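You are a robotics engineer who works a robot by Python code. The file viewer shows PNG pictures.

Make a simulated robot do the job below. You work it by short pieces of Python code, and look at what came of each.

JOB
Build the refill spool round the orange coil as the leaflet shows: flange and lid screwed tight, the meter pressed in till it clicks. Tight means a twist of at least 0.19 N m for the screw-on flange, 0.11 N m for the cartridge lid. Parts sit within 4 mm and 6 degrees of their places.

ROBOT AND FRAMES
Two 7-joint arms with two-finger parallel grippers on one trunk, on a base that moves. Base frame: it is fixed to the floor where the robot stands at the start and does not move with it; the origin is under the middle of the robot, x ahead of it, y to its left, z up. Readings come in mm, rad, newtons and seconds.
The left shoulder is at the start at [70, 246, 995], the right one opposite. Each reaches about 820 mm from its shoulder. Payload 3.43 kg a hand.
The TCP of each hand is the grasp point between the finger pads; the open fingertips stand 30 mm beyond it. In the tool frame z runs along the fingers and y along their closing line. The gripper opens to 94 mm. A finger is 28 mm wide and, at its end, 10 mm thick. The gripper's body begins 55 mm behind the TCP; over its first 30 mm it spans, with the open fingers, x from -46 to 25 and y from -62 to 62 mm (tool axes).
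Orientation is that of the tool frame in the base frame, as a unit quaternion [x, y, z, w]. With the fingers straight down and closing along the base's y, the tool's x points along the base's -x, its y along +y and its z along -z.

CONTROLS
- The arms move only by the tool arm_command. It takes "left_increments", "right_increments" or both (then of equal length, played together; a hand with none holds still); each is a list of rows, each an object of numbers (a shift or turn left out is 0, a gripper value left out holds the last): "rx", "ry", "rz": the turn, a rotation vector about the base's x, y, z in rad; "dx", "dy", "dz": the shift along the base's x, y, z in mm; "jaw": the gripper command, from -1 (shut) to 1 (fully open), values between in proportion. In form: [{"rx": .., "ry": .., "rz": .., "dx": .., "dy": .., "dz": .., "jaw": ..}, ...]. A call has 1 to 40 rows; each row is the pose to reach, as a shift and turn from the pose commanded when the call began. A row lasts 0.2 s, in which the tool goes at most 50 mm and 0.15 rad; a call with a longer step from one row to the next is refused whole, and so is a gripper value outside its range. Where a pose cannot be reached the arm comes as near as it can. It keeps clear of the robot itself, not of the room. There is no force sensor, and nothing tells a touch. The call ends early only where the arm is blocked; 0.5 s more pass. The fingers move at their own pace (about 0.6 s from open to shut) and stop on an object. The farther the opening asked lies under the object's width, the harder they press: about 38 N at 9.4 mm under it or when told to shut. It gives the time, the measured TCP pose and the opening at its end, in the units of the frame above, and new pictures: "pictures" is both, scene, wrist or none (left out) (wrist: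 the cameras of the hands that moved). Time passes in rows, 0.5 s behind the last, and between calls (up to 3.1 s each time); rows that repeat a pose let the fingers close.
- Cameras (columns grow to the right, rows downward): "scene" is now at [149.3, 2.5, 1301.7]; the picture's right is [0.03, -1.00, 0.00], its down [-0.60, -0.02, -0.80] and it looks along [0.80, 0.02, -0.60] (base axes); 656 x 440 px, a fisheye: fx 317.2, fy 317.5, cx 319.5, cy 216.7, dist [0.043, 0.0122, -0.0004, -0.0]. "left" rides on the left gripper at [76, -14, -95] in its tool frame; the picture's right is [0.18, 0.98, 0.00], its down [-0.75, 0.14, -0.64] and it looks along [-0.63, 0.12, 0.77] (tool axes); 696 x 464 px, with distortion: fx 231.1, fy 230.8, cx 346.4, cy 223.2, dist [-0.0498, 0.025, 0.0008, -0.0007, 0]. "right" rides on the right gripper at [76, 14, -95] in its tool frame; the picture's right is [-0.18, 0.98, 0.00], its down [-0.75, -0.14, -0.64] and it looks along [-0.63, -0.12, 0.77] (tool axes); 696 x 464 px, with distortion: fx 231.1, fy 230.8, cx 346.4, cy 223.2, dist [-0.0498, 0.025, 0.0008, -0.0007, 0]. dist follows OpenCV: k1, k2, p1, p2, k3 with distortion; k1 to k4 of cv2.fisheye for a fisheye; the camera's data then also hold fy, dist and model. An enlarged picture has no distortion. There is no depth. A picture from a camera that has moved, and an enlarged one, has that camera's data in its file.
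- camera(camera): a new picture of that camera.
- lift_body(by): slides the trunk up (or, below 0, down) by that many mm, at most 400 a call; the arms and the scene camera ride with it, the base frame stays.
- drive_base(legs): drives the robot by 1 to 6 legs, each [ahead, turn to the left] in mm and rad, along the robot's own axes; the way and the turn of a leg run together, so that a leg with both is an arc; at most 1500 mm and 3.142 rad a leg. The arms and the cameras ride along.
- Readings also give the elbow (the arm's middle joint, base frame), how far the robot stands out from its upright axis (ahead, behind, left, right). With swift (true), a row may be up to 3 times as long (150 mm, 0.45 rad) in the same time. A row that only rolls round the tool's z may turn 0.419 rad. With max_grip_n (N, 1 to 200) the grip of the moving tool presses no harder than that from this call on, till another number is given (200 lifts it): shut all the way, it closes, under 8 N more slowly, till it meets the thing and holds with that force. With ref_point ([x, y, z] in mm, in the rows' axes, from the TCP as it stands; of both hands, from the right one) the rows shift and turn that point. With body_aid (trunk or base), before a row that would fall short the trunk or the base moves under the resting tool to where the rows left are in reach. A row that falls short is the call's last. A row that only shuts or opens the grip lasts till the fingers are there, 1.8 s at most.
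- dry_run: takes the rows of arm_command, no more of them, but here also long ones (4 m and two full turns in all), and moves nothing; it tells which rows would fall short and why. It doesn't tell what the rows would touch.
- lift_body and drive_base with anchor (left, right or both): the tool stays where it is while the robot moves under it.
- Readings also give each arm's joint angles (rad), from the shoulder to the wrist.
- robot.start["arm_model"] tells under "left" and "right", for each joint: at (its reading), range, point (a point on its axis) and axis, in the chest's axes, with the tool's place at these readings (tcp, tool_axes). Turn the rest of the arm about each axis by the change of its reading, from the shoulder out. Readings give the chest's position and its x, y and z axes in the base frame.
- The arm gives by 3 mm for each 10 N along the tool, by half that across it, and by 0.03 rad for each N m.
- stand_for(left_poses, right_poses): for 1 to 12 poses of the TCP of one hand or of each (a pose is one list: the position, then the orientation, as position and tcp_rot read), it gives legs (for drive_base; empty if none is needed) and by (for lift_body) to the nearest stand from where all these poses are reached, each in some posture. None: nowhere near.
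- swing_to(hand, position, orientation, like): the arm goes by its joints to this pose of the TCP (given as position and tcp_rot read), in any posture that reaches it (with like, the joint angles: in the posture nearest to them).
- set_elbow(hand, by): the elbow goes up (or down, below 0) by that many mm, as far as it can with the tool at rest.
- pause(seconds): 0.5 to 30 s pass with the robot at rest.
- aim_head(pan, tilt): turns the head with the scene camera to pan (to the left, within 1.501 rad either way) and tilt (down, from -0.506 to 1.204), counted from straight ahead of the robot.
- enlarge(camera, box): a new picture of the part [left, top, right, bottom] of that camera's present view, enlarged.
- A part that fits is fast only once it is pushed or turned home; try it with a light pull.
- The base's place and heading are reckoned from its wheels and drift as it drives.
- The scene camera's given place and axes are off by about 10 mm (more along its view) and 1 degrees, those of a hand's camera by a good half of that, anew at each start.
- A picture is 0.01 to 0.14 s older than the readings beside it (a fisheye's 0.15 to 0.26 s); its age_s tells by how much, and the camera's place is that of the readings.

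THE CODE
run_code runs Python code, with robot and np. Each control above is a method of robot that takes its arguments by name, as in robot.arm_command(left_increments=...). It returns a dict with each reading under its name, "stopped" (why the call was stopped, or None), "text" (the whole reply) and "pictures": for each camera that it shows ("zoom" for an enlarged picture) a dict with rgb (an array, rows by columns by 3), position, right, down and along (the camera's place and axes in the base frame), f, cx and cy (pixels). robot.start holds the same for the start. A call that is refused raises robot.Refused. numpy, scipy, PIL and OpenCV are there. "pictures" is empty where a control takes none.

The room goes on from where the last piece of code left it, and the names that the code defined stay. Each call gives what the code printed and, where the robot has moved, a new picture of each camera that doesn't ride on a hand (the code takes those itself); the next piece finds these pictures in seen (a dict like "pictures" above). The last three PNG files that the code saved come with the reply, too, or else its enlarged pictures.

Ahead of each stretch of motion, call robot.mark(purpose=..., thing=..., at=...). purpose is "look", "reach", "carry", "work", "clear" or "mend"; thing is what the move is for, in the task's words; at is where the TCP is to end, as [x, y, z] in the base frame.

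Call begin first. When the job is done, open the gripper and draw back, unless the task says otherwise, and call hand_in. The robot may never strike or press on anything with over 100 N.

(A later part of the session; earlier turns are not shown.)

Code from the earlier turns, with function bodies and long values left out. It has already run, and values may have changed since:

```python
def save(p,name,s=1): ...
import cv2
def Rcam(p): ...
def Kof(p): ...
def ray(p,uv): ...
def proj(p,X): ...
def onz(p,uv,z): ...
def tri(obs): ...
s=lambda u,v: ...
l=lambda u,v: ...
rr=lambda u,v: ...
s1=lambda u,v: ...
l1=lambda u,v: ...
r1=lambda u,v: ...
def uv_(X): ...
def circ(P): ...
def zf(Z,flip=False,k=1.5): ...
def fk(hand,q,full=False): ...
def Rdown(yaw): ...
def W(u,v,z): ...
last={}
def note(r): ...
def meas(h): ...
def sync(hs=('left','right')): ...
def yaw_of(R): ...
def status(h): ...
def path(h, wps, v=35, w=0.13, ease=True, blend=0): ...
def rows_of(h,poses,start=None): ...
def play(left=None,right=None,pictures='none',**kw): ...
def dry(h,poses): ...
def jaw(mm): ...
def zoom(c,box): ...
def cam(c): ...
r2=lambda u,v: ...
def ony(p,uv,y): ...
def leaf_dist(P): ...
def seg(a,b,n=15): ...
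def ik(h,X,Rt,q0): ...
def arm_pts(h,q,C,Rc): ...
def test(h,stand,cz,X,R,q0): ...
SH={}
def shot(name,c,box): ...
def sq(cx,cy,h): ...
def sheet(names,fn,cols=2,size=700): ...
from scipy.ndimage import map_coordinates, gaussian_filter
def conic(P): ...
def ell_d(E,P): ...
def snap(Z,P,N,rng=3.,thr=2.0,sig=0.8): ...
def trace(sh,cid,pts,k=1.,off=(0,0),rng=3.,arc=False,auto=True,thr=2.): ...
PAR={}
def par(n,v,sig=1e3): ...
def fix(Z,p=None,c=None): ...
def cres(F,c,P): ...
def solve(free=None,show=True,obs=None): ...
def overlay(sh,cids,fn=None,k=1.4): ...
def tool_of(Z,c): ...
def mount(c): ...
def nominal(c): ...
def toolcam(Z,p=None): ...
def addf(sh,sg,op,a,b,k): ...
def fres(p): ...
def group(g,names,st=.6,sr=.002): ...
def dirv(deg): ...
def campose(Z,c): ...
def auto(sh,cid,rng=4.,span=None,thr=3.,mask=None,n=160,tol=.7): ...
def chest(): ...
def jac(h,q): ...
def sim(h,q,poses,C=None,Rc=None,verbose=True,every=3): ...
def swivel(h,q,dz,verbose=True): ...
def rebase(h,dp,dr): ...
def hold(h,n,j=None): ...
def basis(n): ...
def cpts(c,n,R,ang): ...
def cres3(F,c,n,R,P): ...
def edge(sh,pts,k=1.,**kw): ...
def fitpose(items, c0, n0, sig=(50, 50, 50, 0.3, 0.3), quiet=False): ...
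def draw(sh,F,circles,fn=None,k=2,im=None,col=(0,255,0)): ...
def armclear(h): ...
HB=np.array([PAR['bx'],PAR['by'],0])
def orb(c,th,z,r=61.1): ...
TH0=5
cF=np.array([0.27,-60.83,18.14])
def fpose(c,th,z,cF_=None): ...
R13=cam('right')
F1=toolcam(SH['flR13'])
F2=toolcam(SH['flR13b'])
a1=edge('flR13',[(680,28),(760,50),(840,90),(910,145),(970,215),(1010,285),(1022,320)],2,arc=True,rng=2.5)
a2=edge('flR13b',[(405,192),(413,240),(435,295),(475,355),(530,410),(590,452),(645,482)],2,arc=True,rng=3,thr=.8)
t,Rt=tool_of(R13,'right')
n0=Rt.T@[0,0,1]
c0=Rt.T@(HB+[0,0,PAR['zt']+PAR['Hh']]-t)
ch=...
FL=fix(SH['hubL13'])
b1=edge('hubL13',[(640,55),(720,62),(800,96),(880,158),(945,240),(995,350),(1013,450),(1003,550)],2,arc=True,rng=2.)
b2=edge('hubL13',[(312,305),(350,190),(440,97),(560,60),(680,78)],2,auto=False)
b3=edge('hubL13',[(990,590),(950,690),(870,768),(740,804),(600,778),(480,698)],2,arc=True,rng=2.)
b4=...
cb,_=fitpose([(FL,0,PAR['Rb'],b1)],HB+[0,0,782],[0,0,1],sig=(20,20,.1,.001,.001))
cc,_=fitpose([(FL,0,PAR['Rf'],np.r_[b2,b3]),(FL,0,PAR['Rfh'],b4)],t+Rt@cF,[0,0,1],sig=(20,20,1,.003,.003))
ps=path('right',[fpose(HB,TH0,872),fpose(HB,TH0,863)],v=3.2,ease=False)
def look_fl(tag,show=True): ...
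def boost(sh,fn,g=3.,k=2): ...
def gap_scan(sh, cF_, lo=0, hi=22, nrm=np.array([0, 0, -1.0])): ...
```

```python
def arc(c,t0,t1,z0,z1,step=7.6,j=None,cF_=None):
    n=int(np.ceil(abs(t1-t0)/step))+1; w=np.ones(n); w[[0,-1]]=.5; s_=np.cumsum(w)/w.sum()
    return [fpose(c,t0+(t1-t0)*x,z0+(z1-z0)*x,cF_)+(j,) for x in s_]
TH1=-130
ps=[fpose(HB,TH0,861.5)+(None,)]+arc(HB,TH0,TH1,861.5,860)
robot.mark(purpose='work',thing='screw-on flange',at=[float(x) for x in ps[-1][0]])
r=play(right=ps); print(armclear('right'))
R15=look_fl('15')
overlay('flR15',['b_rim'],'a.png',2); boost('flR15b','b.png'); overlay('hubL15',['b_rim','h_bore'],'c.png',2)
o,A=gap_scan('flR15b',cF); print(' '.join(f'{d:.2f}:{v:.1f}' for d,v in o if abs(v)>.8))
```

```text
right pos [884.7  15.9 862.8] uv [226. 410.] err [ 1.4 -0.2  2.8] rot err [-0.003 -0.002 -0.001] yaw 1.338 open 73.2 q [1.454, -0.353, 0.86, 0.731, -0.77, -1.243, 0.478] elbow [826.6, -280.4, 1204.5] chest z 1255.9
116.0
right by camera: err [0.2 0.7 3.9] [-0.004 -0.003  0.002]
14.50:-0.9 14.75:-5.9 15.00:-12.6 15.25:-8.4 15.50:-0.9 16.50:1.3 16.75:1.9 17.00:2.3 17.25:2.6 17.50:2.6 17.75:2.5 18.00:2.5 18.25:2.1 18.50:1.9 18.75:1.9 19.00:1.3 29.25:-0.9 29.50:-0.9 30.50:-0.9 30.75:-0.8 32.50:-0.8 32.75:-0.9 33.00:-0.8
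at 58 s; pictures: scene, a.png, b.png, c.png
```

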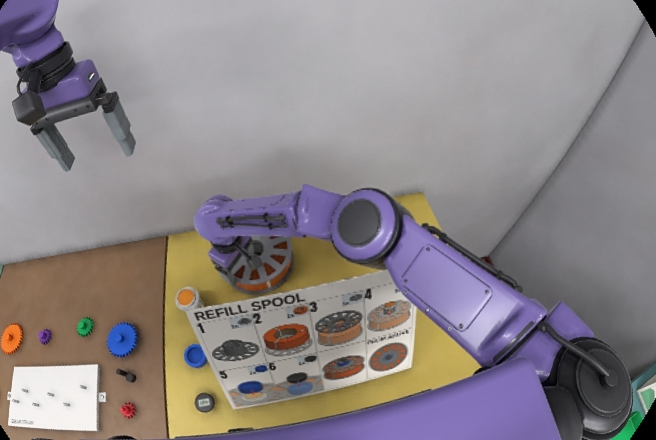

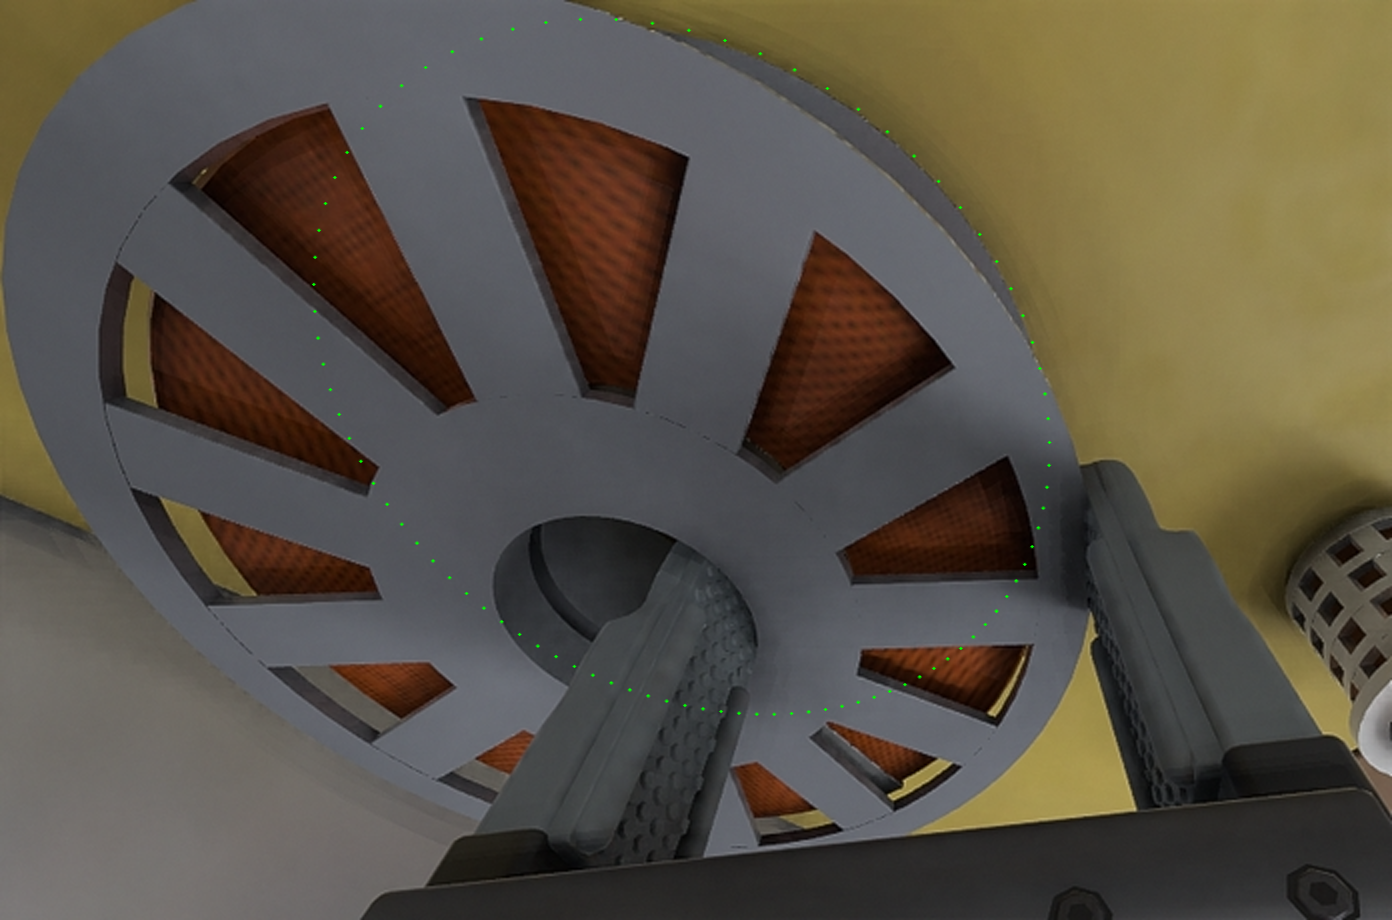

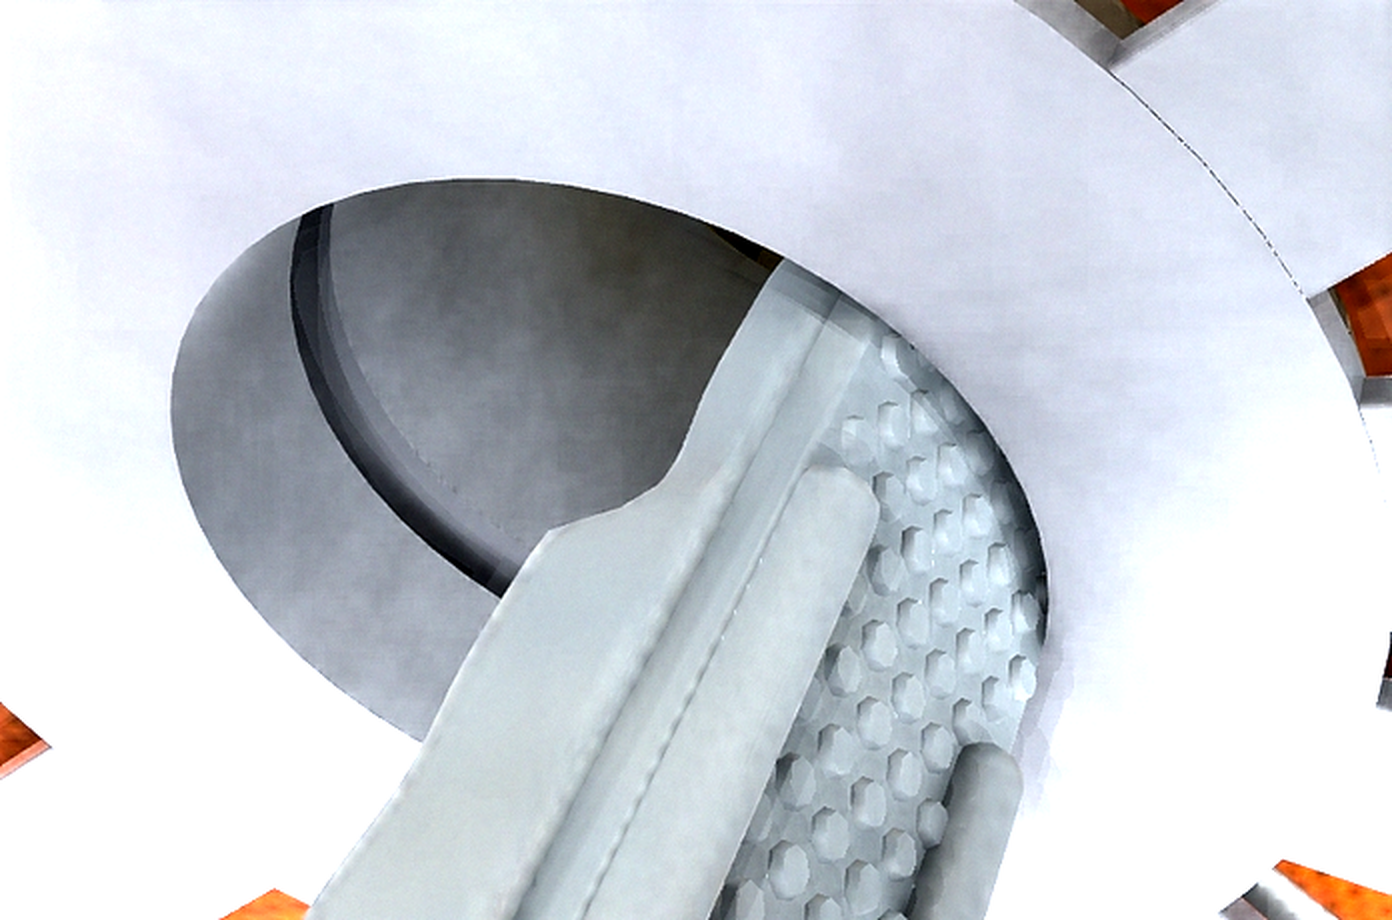

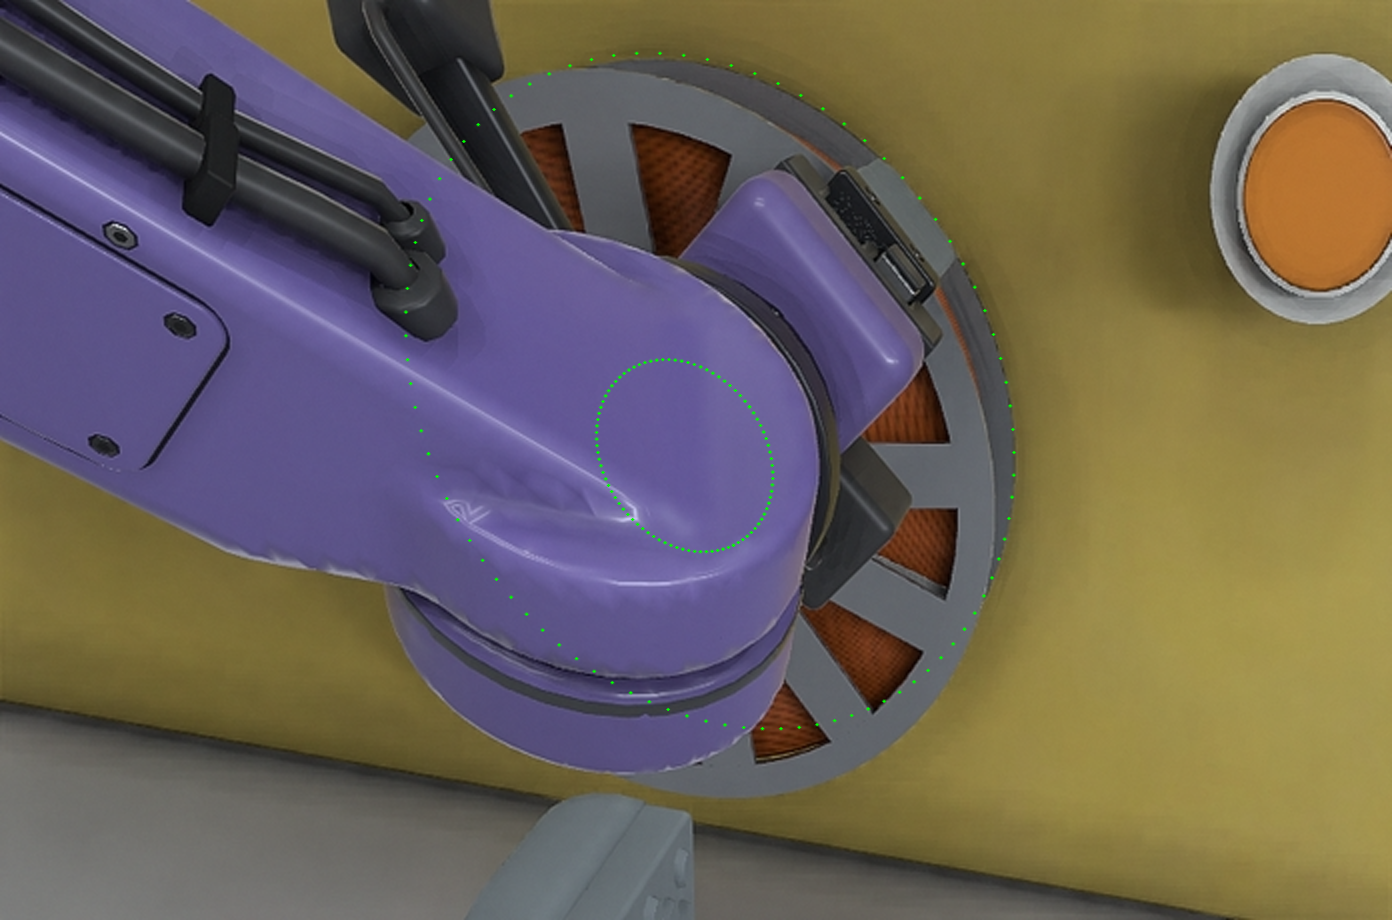

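```python
shot('hubS15','scene',sq(258,258,44))
def unroll(sh,c=None,R=90.2,z0=779,z1=850,a0=-170,a1=-10):
    F=fix(SH[sh]); c=HB if c is None else c
    A=np.arange(a0,a1,.125); Zs=np.arange(z1,z0,-.25)
    D=np.array([dirv(a) for a in A])*R+c
    X=np.repeat(D[None],len(Zs),0); X[...,2]=Zs[:,None]
    uv=proj(F,X.reshape(-1,3)).reshape(len(Zs),len(A),2).astype(np.float32)
    im=cv2.remap(SH[sh]['rgb'],uv[...,0],uv[...,1],cv2.INTER_LINEAR)
    for a in range(int(a0),int(a1),10): x=int((a-a0)*8); cv2.line(im,(x,0),(x,8),(0,255,0)); cv2.putText(im,str(a),(x+2,18),0,.4,(0,255,0))
    return im
save(np.vstack([unroll('hubS12'),unroll('hubS15')]),'a.png'); save(SH['hubS15'],'b.png',1.3)
```

```text
at 58 s; pictures: a.png, b.png
```

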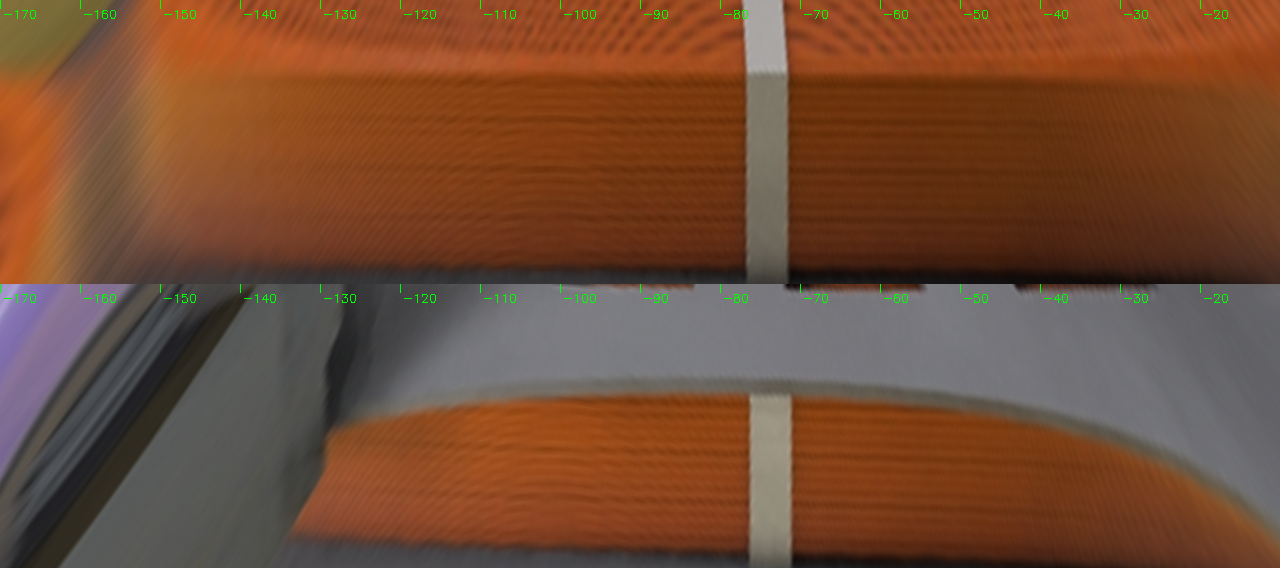

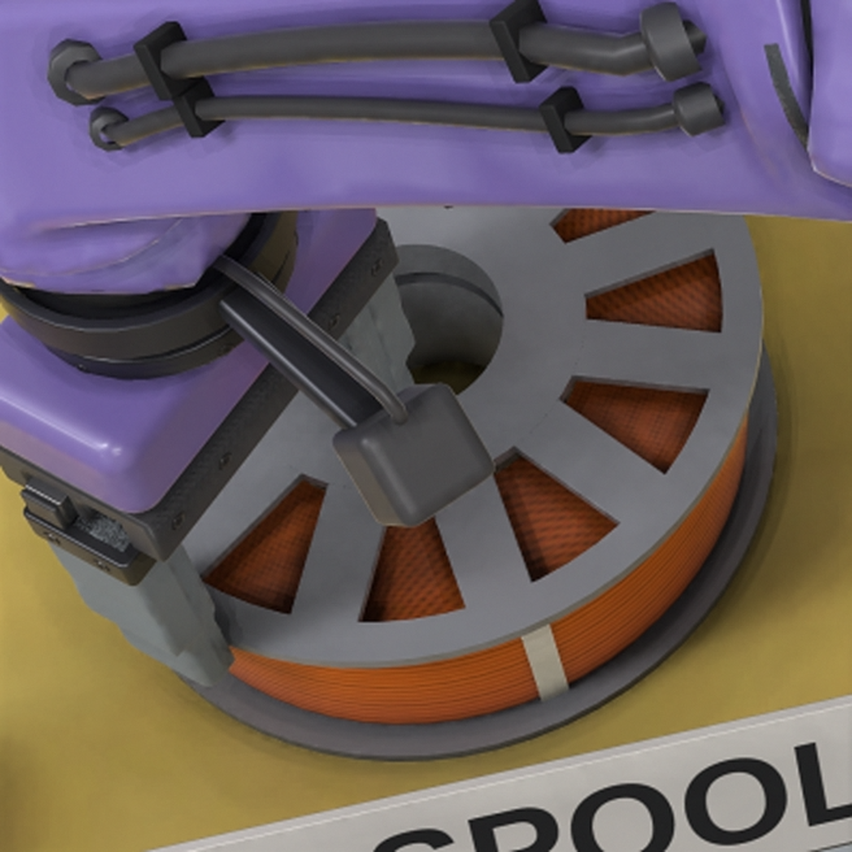

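```python
HB=HB+[0.7,0.3,0]
def ratchet(zg):
    ps=[fpose(HB,TH1,zg)+(jaw(90),)]*2+arc(HB,TH1,TH0,zg,zg,step=8.45,j=jaw(90))
    ps+=[ps[-1][:2]+(jaw(84),),ps[-1][:2]+(-1,)]
    robot.mark(purpose='reach',thing='screw-on flange',at=[float(x) for x in ps[-1][0]])
    return play(right=ps)
r=ratchet(862.6)
if not r['stopped'] and 71<last['right_opening']<77:
    ps=[fpose(HB,TH0,860)+(None,)]+arc(HB,TH0,TH1,860,858.4)
    robot.mark(purpose='work',thing='screw-on flange',at=[float(x) for x in ps[-1][0]])
    r=play(right=ps)
R16=look_fl('16'); shot('hubS16','scene',sq(258,258,44))
overlay('flR16',['b_rim'],'a.png',2); boost('flR16b','b.png'); save(np.vstack([unroll('hubS15'),unroll('hubS16')]),'c.png')
o,A=gap_scan('flR16b',cF); print(' '.join(f'{d:.2f}:{v:.1f}' for d,v in o if abs(v)>.8))
```

```text
right pos [974.7 -49.8 862.5] uv [325. 461.] err [-0.3 -0.1 -0.1] rot err [-0.005 -0.005  0.003] yaw -2.585 open 74.1 q [1.375, -0.023, 1.182, 0.866, -1.091, -1.365, -1.932] elbow [884.9, -342.9, 1185.5] chest z 1253.3
right pos [884.5  15.9 861.1] uv [226. 410.] err [ 0.5 -0.5  2.7] rot err [-0.004  0.005  0.   ] yaw 1.34 open 74.1 q [1.456, -0.356, 0.852, 0.721, -0.745, -1.244, 0.463] elbow [826.4, -275.8, 1201.7] chest z 1253.3
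right by camera: err [0.7 0.1 2.1] [-0.003  0.005  0.001]
14.00:1.3 14.25:1.6 14.50:1.9 14.75:2.3 15.00:2.6 15.25:2.8 15.50:2.6 15.75:2.0 16.00:1.4 16.25:1.0 32.00:-0.8
at 67 s; pictures: scene, a.png, b.png, c.png
```

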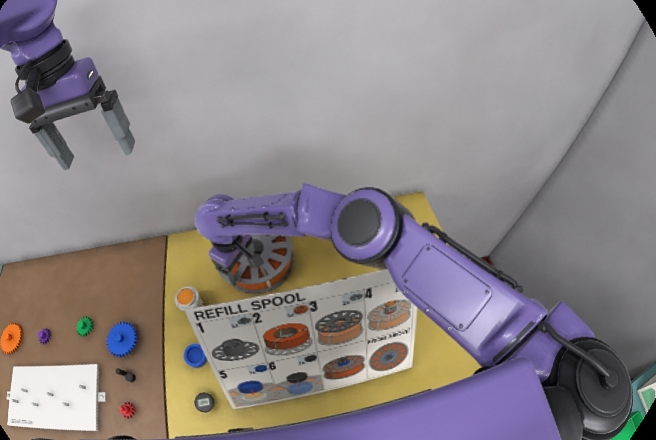

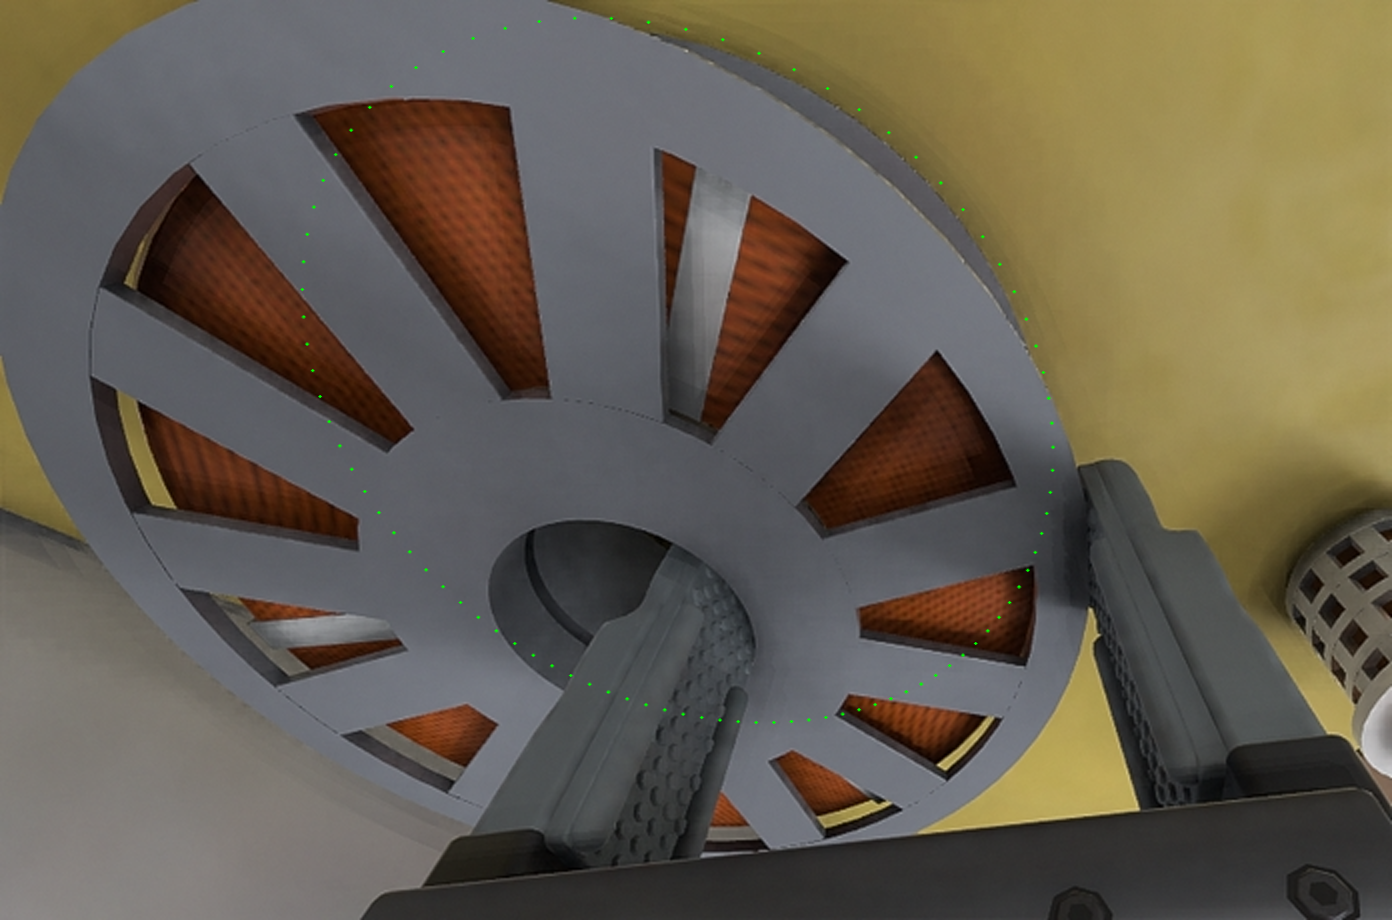

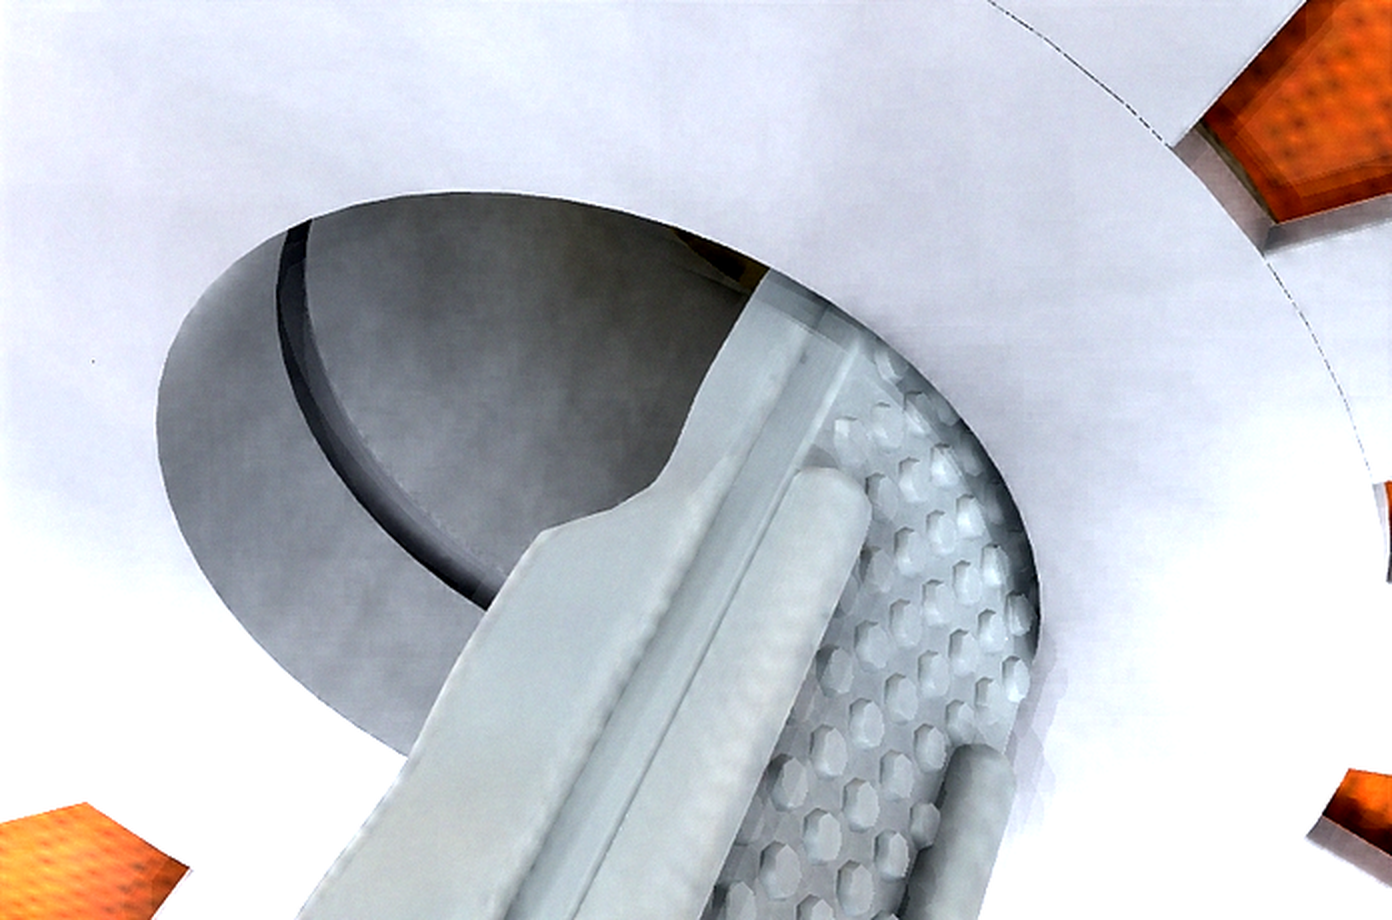

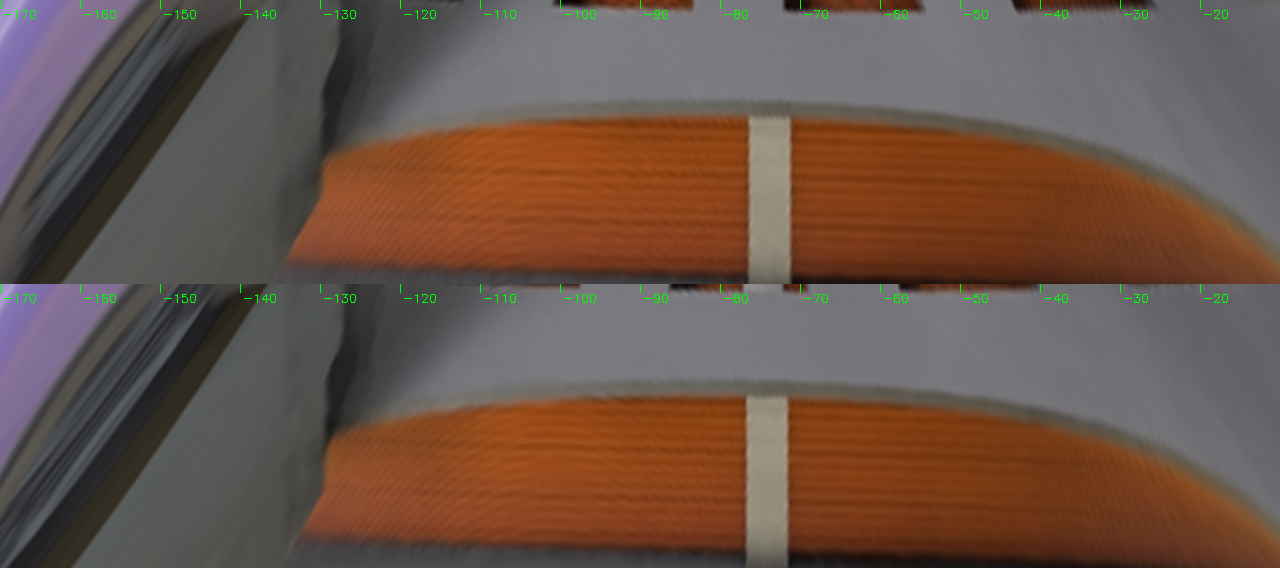

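```python
r=ratchet(861.2)
if not r['stopped'] and 71<last['right_opening']<77:
    ps=[fpose(HB,TH0,858.2)+(None,)]+arc(HB,TH0,TH1,858.2,856.8)
    robot.mark(purpose='work',thing='screw-on flange',at=[float(x) for x in ps[-1][0]])
    r=play(right=ps)
R17=look_fl('17'); shot('hubS17','scene',sq(258,258,44))
overlay('flR17',['b_rim'],'a.png',2); boost('flR17b','b.png'); save(np.vstack([unroll('hubS16'),unroll('hubS17')]),'c.png')
```

```text
right pos [975.9 -49.3 861.9] uv [325. 462.] err [0.9 0.4 0.7] rot err [ 0.002  0.001 -0.003] yaw -2.59 open 74.8 q [1.372, -0.017, 1.187, 0.866, -1.093, -1.361, -1.932] elbow [884.4, -343.0, 1184.6] chest z 1253.8
right pos [884.8  17.3 861.5] uv [225. 411.] err [0.8 0.9 4.7] rot err [-0.003 -0.002  0.003] yaw 1.343 open 74.8 q [1.445, -0.353, 0.873, 0.719, -0.78, -1.253, 0.476] elbow [828.7, -275.7, 1199.7] chest z 1253.7
right by camera: err [-0.4  0.4  4.1] [-0.005 -0.003  0.002]
at 77 s; pictures: scene, a.png, b.png, c.png
```

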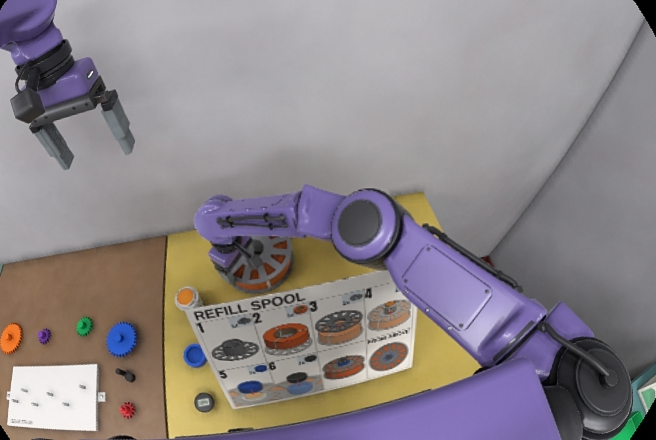

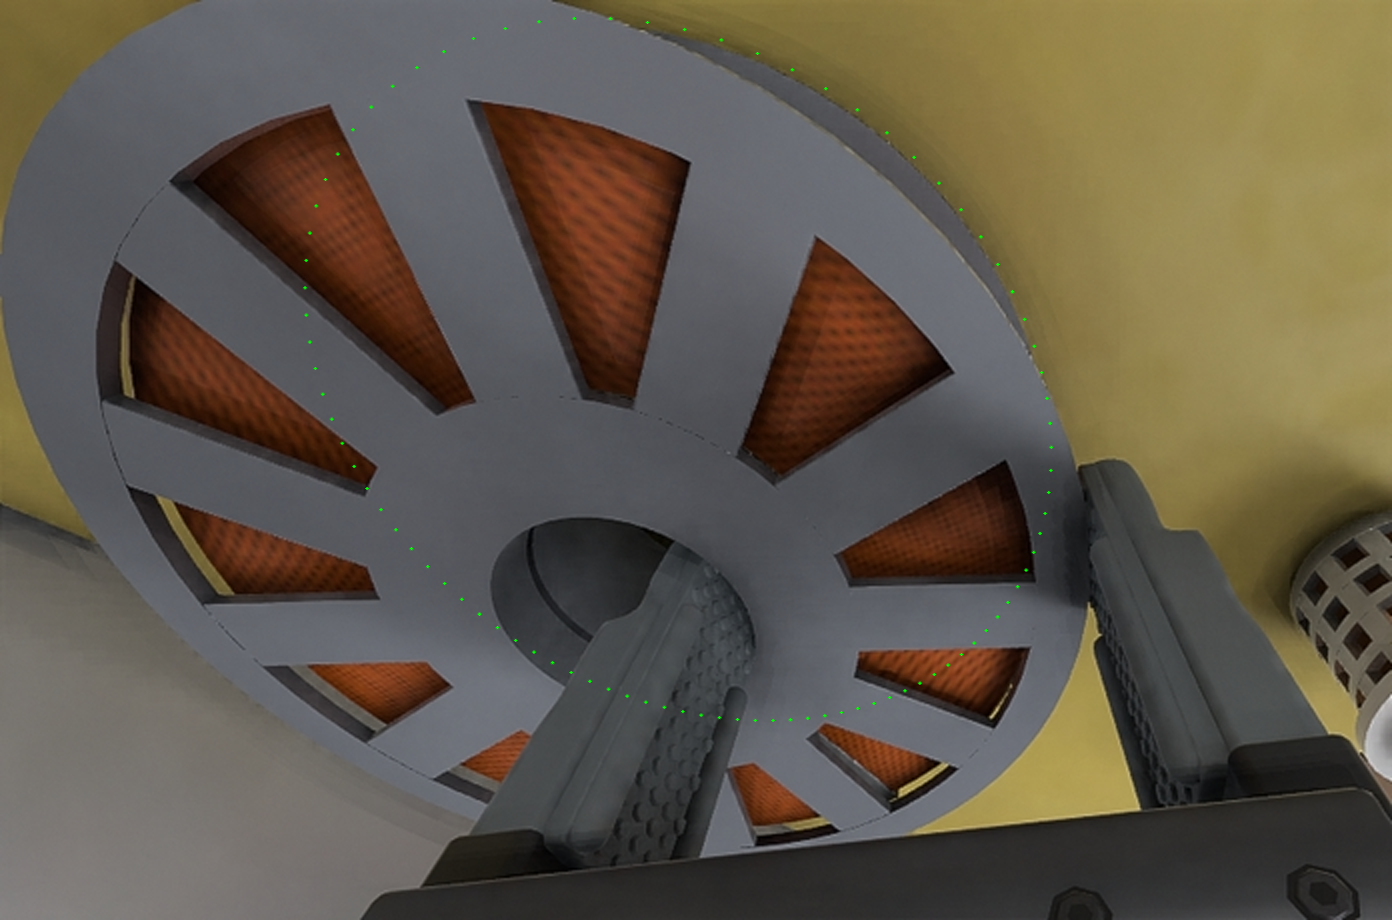

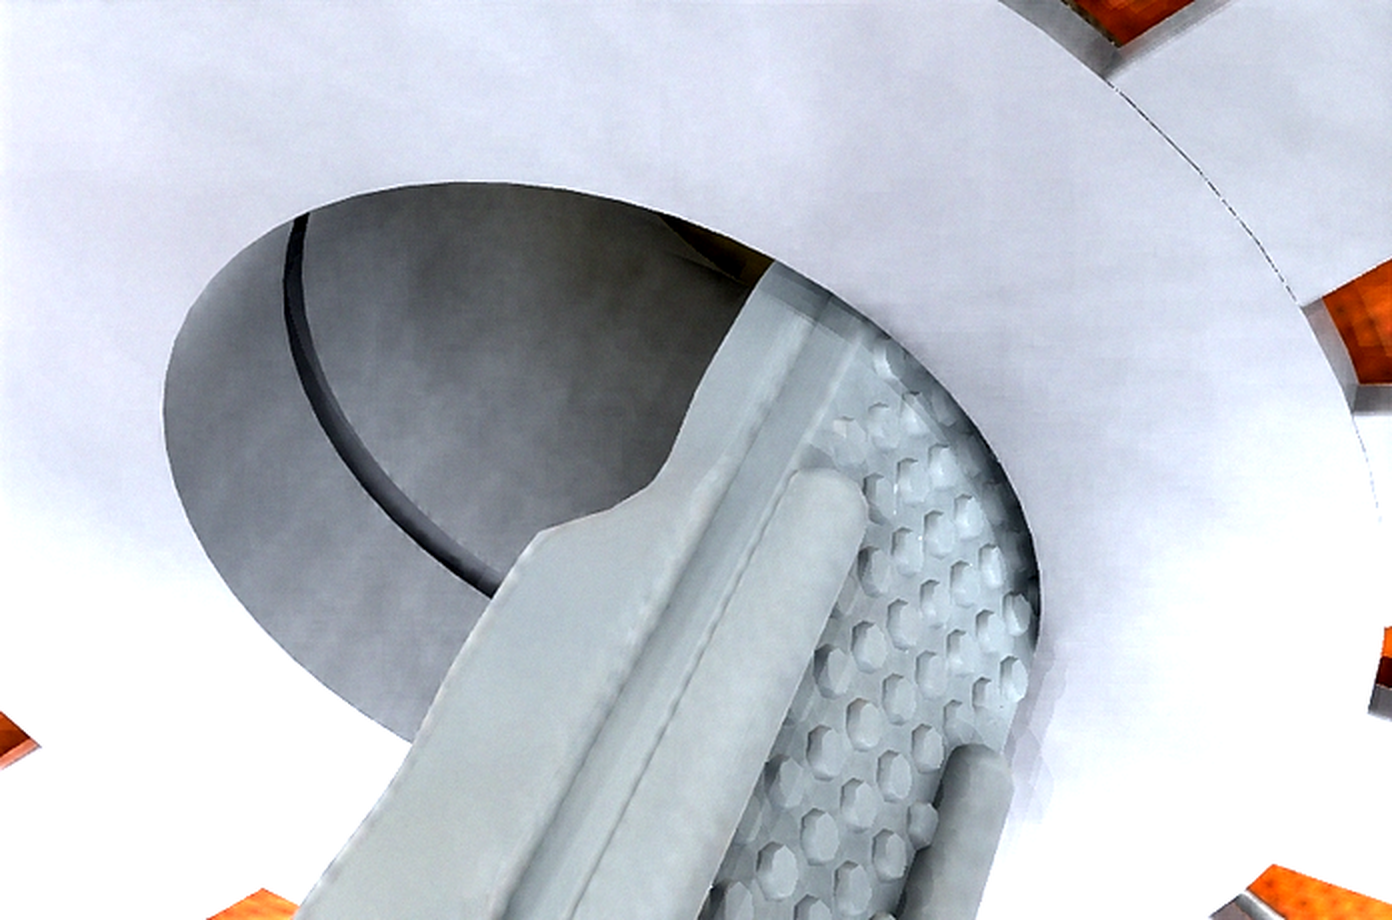

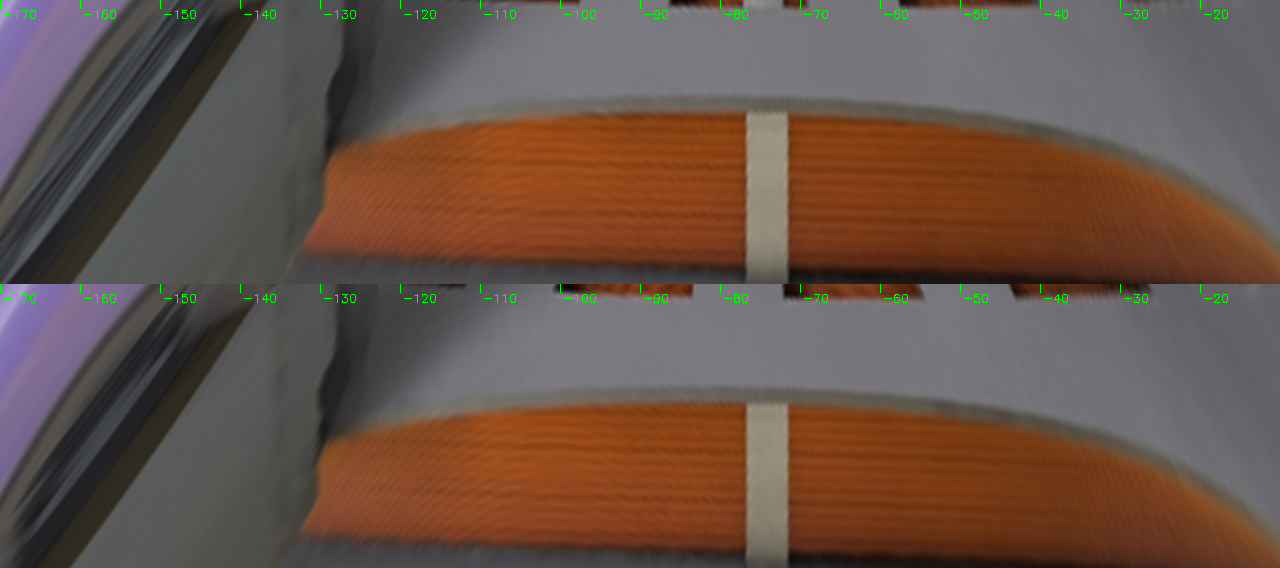

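```python
TH0=15
r=ratchet(860.0)
if not r['stopped'] and 71<last['right_opening']<77:
    ps=[fpose(HB,TH0,856.5)+(None,)]+arc(HB,TH0,-95,856.5,855.0)
    robot.mark(purpose='work',thing='screw-on flange',at=[float(x) for x in ps[-1][0]])
    r=play(right=ps)
R18=look_fl('18'); shot('hubS18','scene',sq(258,258,44))
overlay('flR18',['b_rim'],'a.png',2); boost('flR18b','b.png'); save(np.vstack([unroll('hubS17'),unroll('hubS18')]),'c.png')
```

```text
right pos [983.8 -42.3 861.6] uv [322. 472.] err [0.3 1.  1.6] rot err [-0.003 -0.008 -0.007] yaw -2.42 open 74.0 q [1.356, -0.068, 1.185, 0.764, -1.073, -1.372, -2.15] elbow [877.2, -334.5, 1183.3] chest z 1254.0
right pos [887.  -19.4 859.4] uv [258. 396.] err [0.4 0.7 4.4] rot err [-0.004  0.001  0.003] yaw 1.953 open 74.0 q [1.504, -0.176, 0.946, 1.009, -0.941, -1.208, -0.026] elbow [861.7, -309.9, 1216.5] chest z 1251.5
right by camera: err [-0.2 -0.2  3.9] [-0.007  0.001  0.004]
at 87 s; pictures: scene, a.png, b.png, c.png
```

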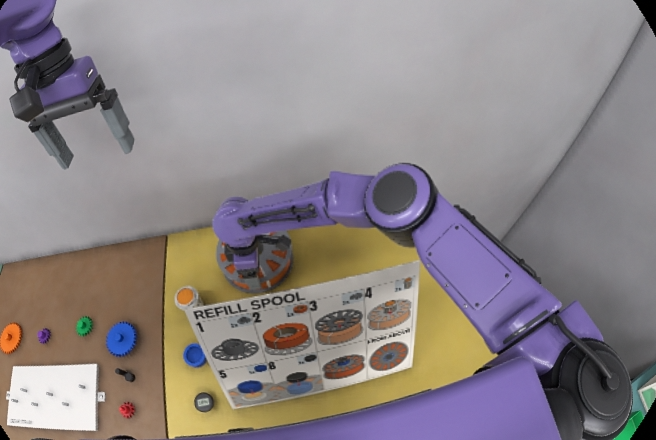

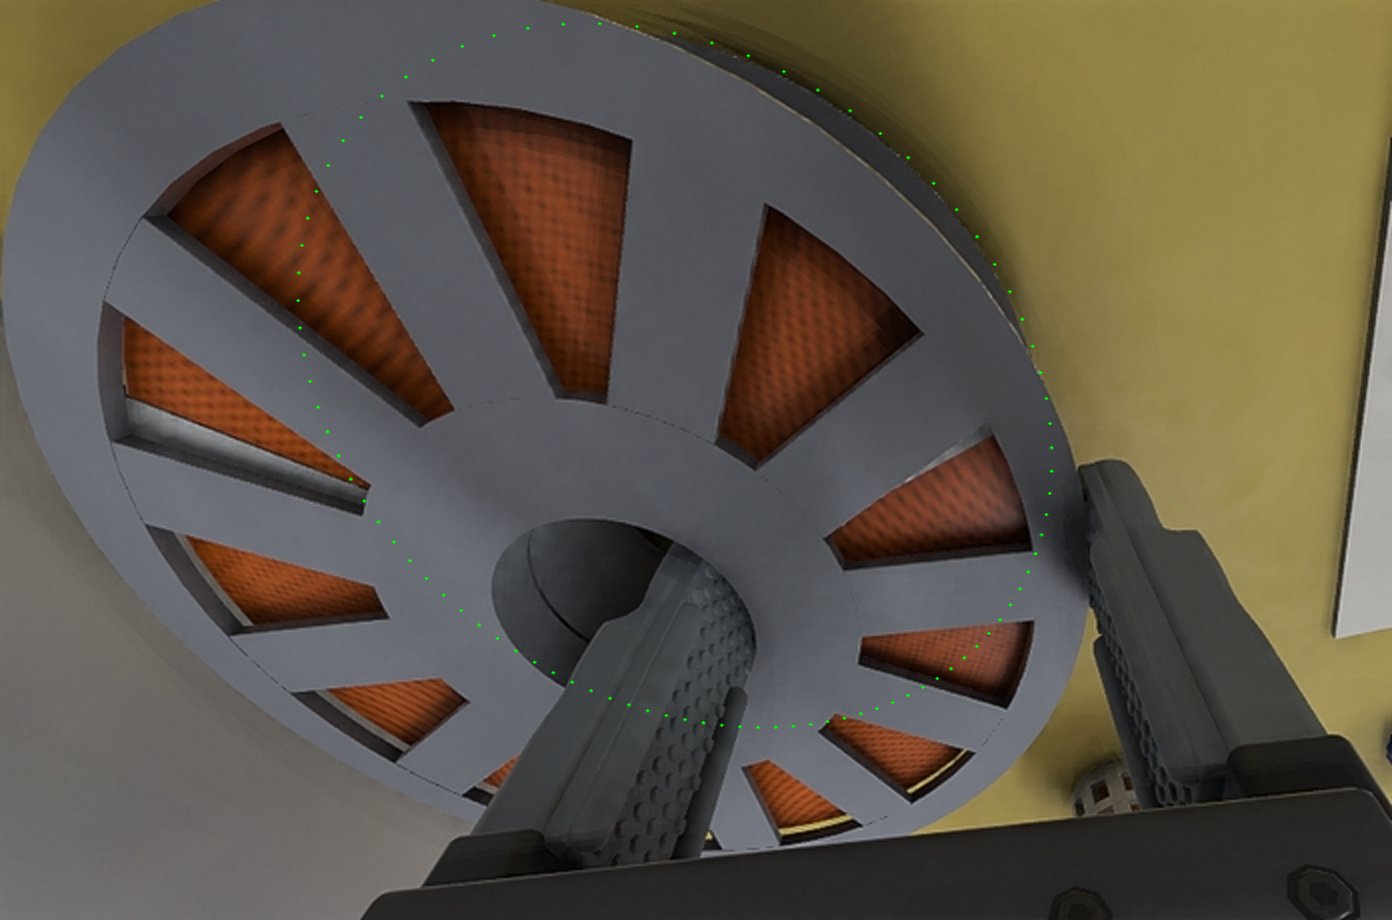

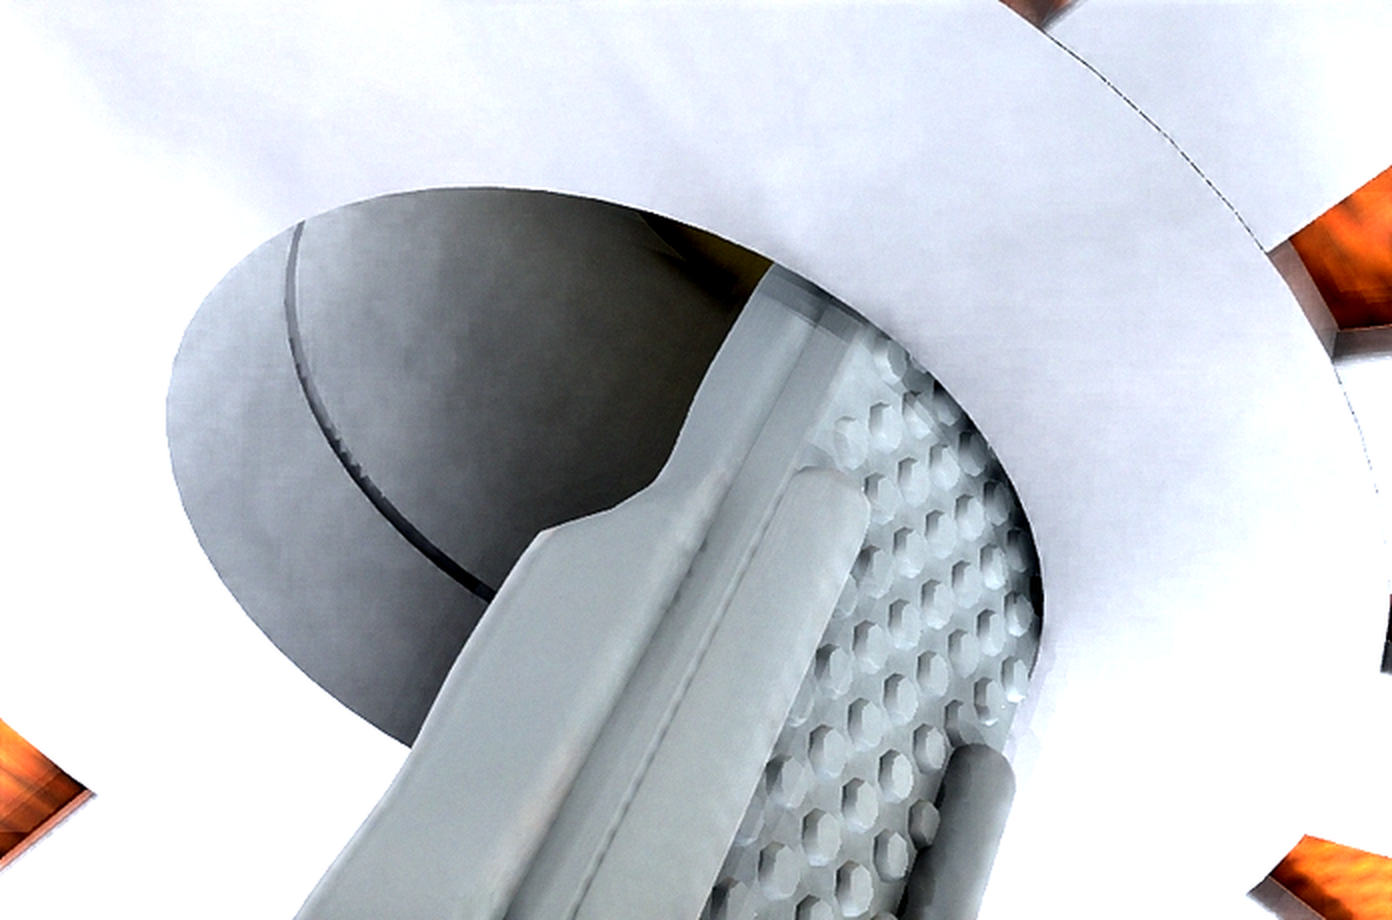

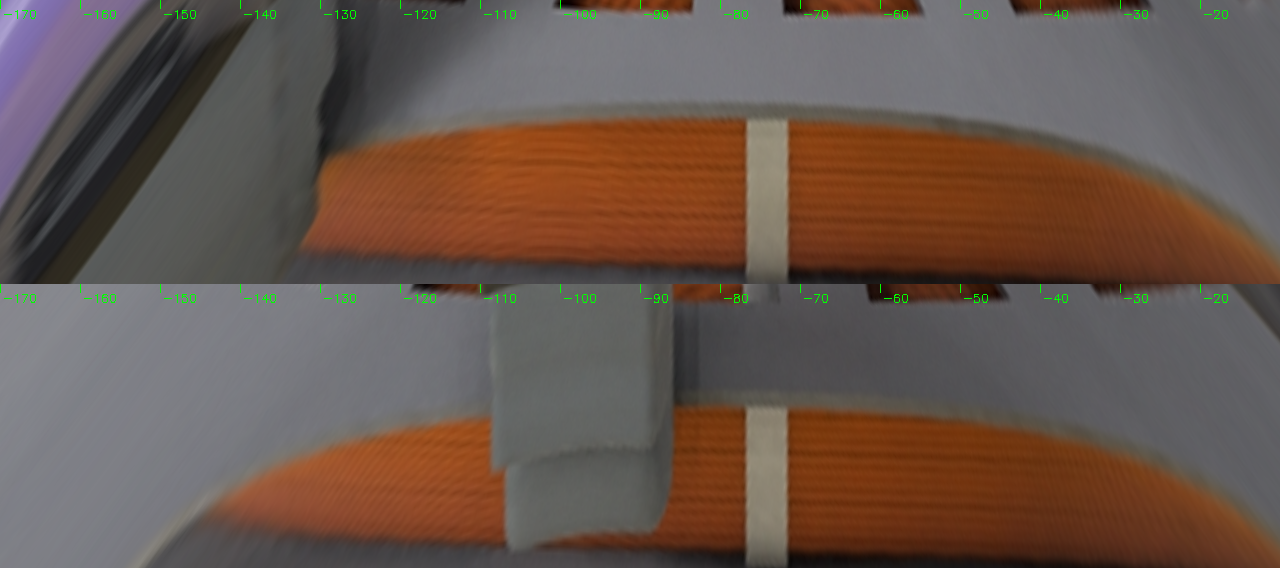

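```python
ps=arc(HB,-95,-130,854.5,854.0,step=4.5)
robot.mark(purpose='work',thing='screw-on flange',at=[float(x) for x in ps[-1][0]])
r=play(right=ps)
R19=look_fl('19'); shot('hubS19','scene',sq(258,258,44))
overlay('flR19',['b_rim'],'a.png',2); boost('flR19b','b.png'); save(np.vstack([unroll('hubS17'),unroll('hubS19')]),'c.png')
```

```text
right pos [884.3  15.7 859.1] uv [226. 410.] err [ 0.3 -0.7  5.1] rot err [-0.006  0.001  0.013] yaw 1.353 open 74.1 q [1.45, -0.354, 0.862, 0.723, -0.768, -1.25, 0.463] elbow [827.5, -275.4, 1203.4] chest z 1252.1
right by camera: err [ 0.7 -0.4  3.4] [-0.003 -0.002  0.013]
at 89 s; pictures: scene, a.png, b.png, c.png
```

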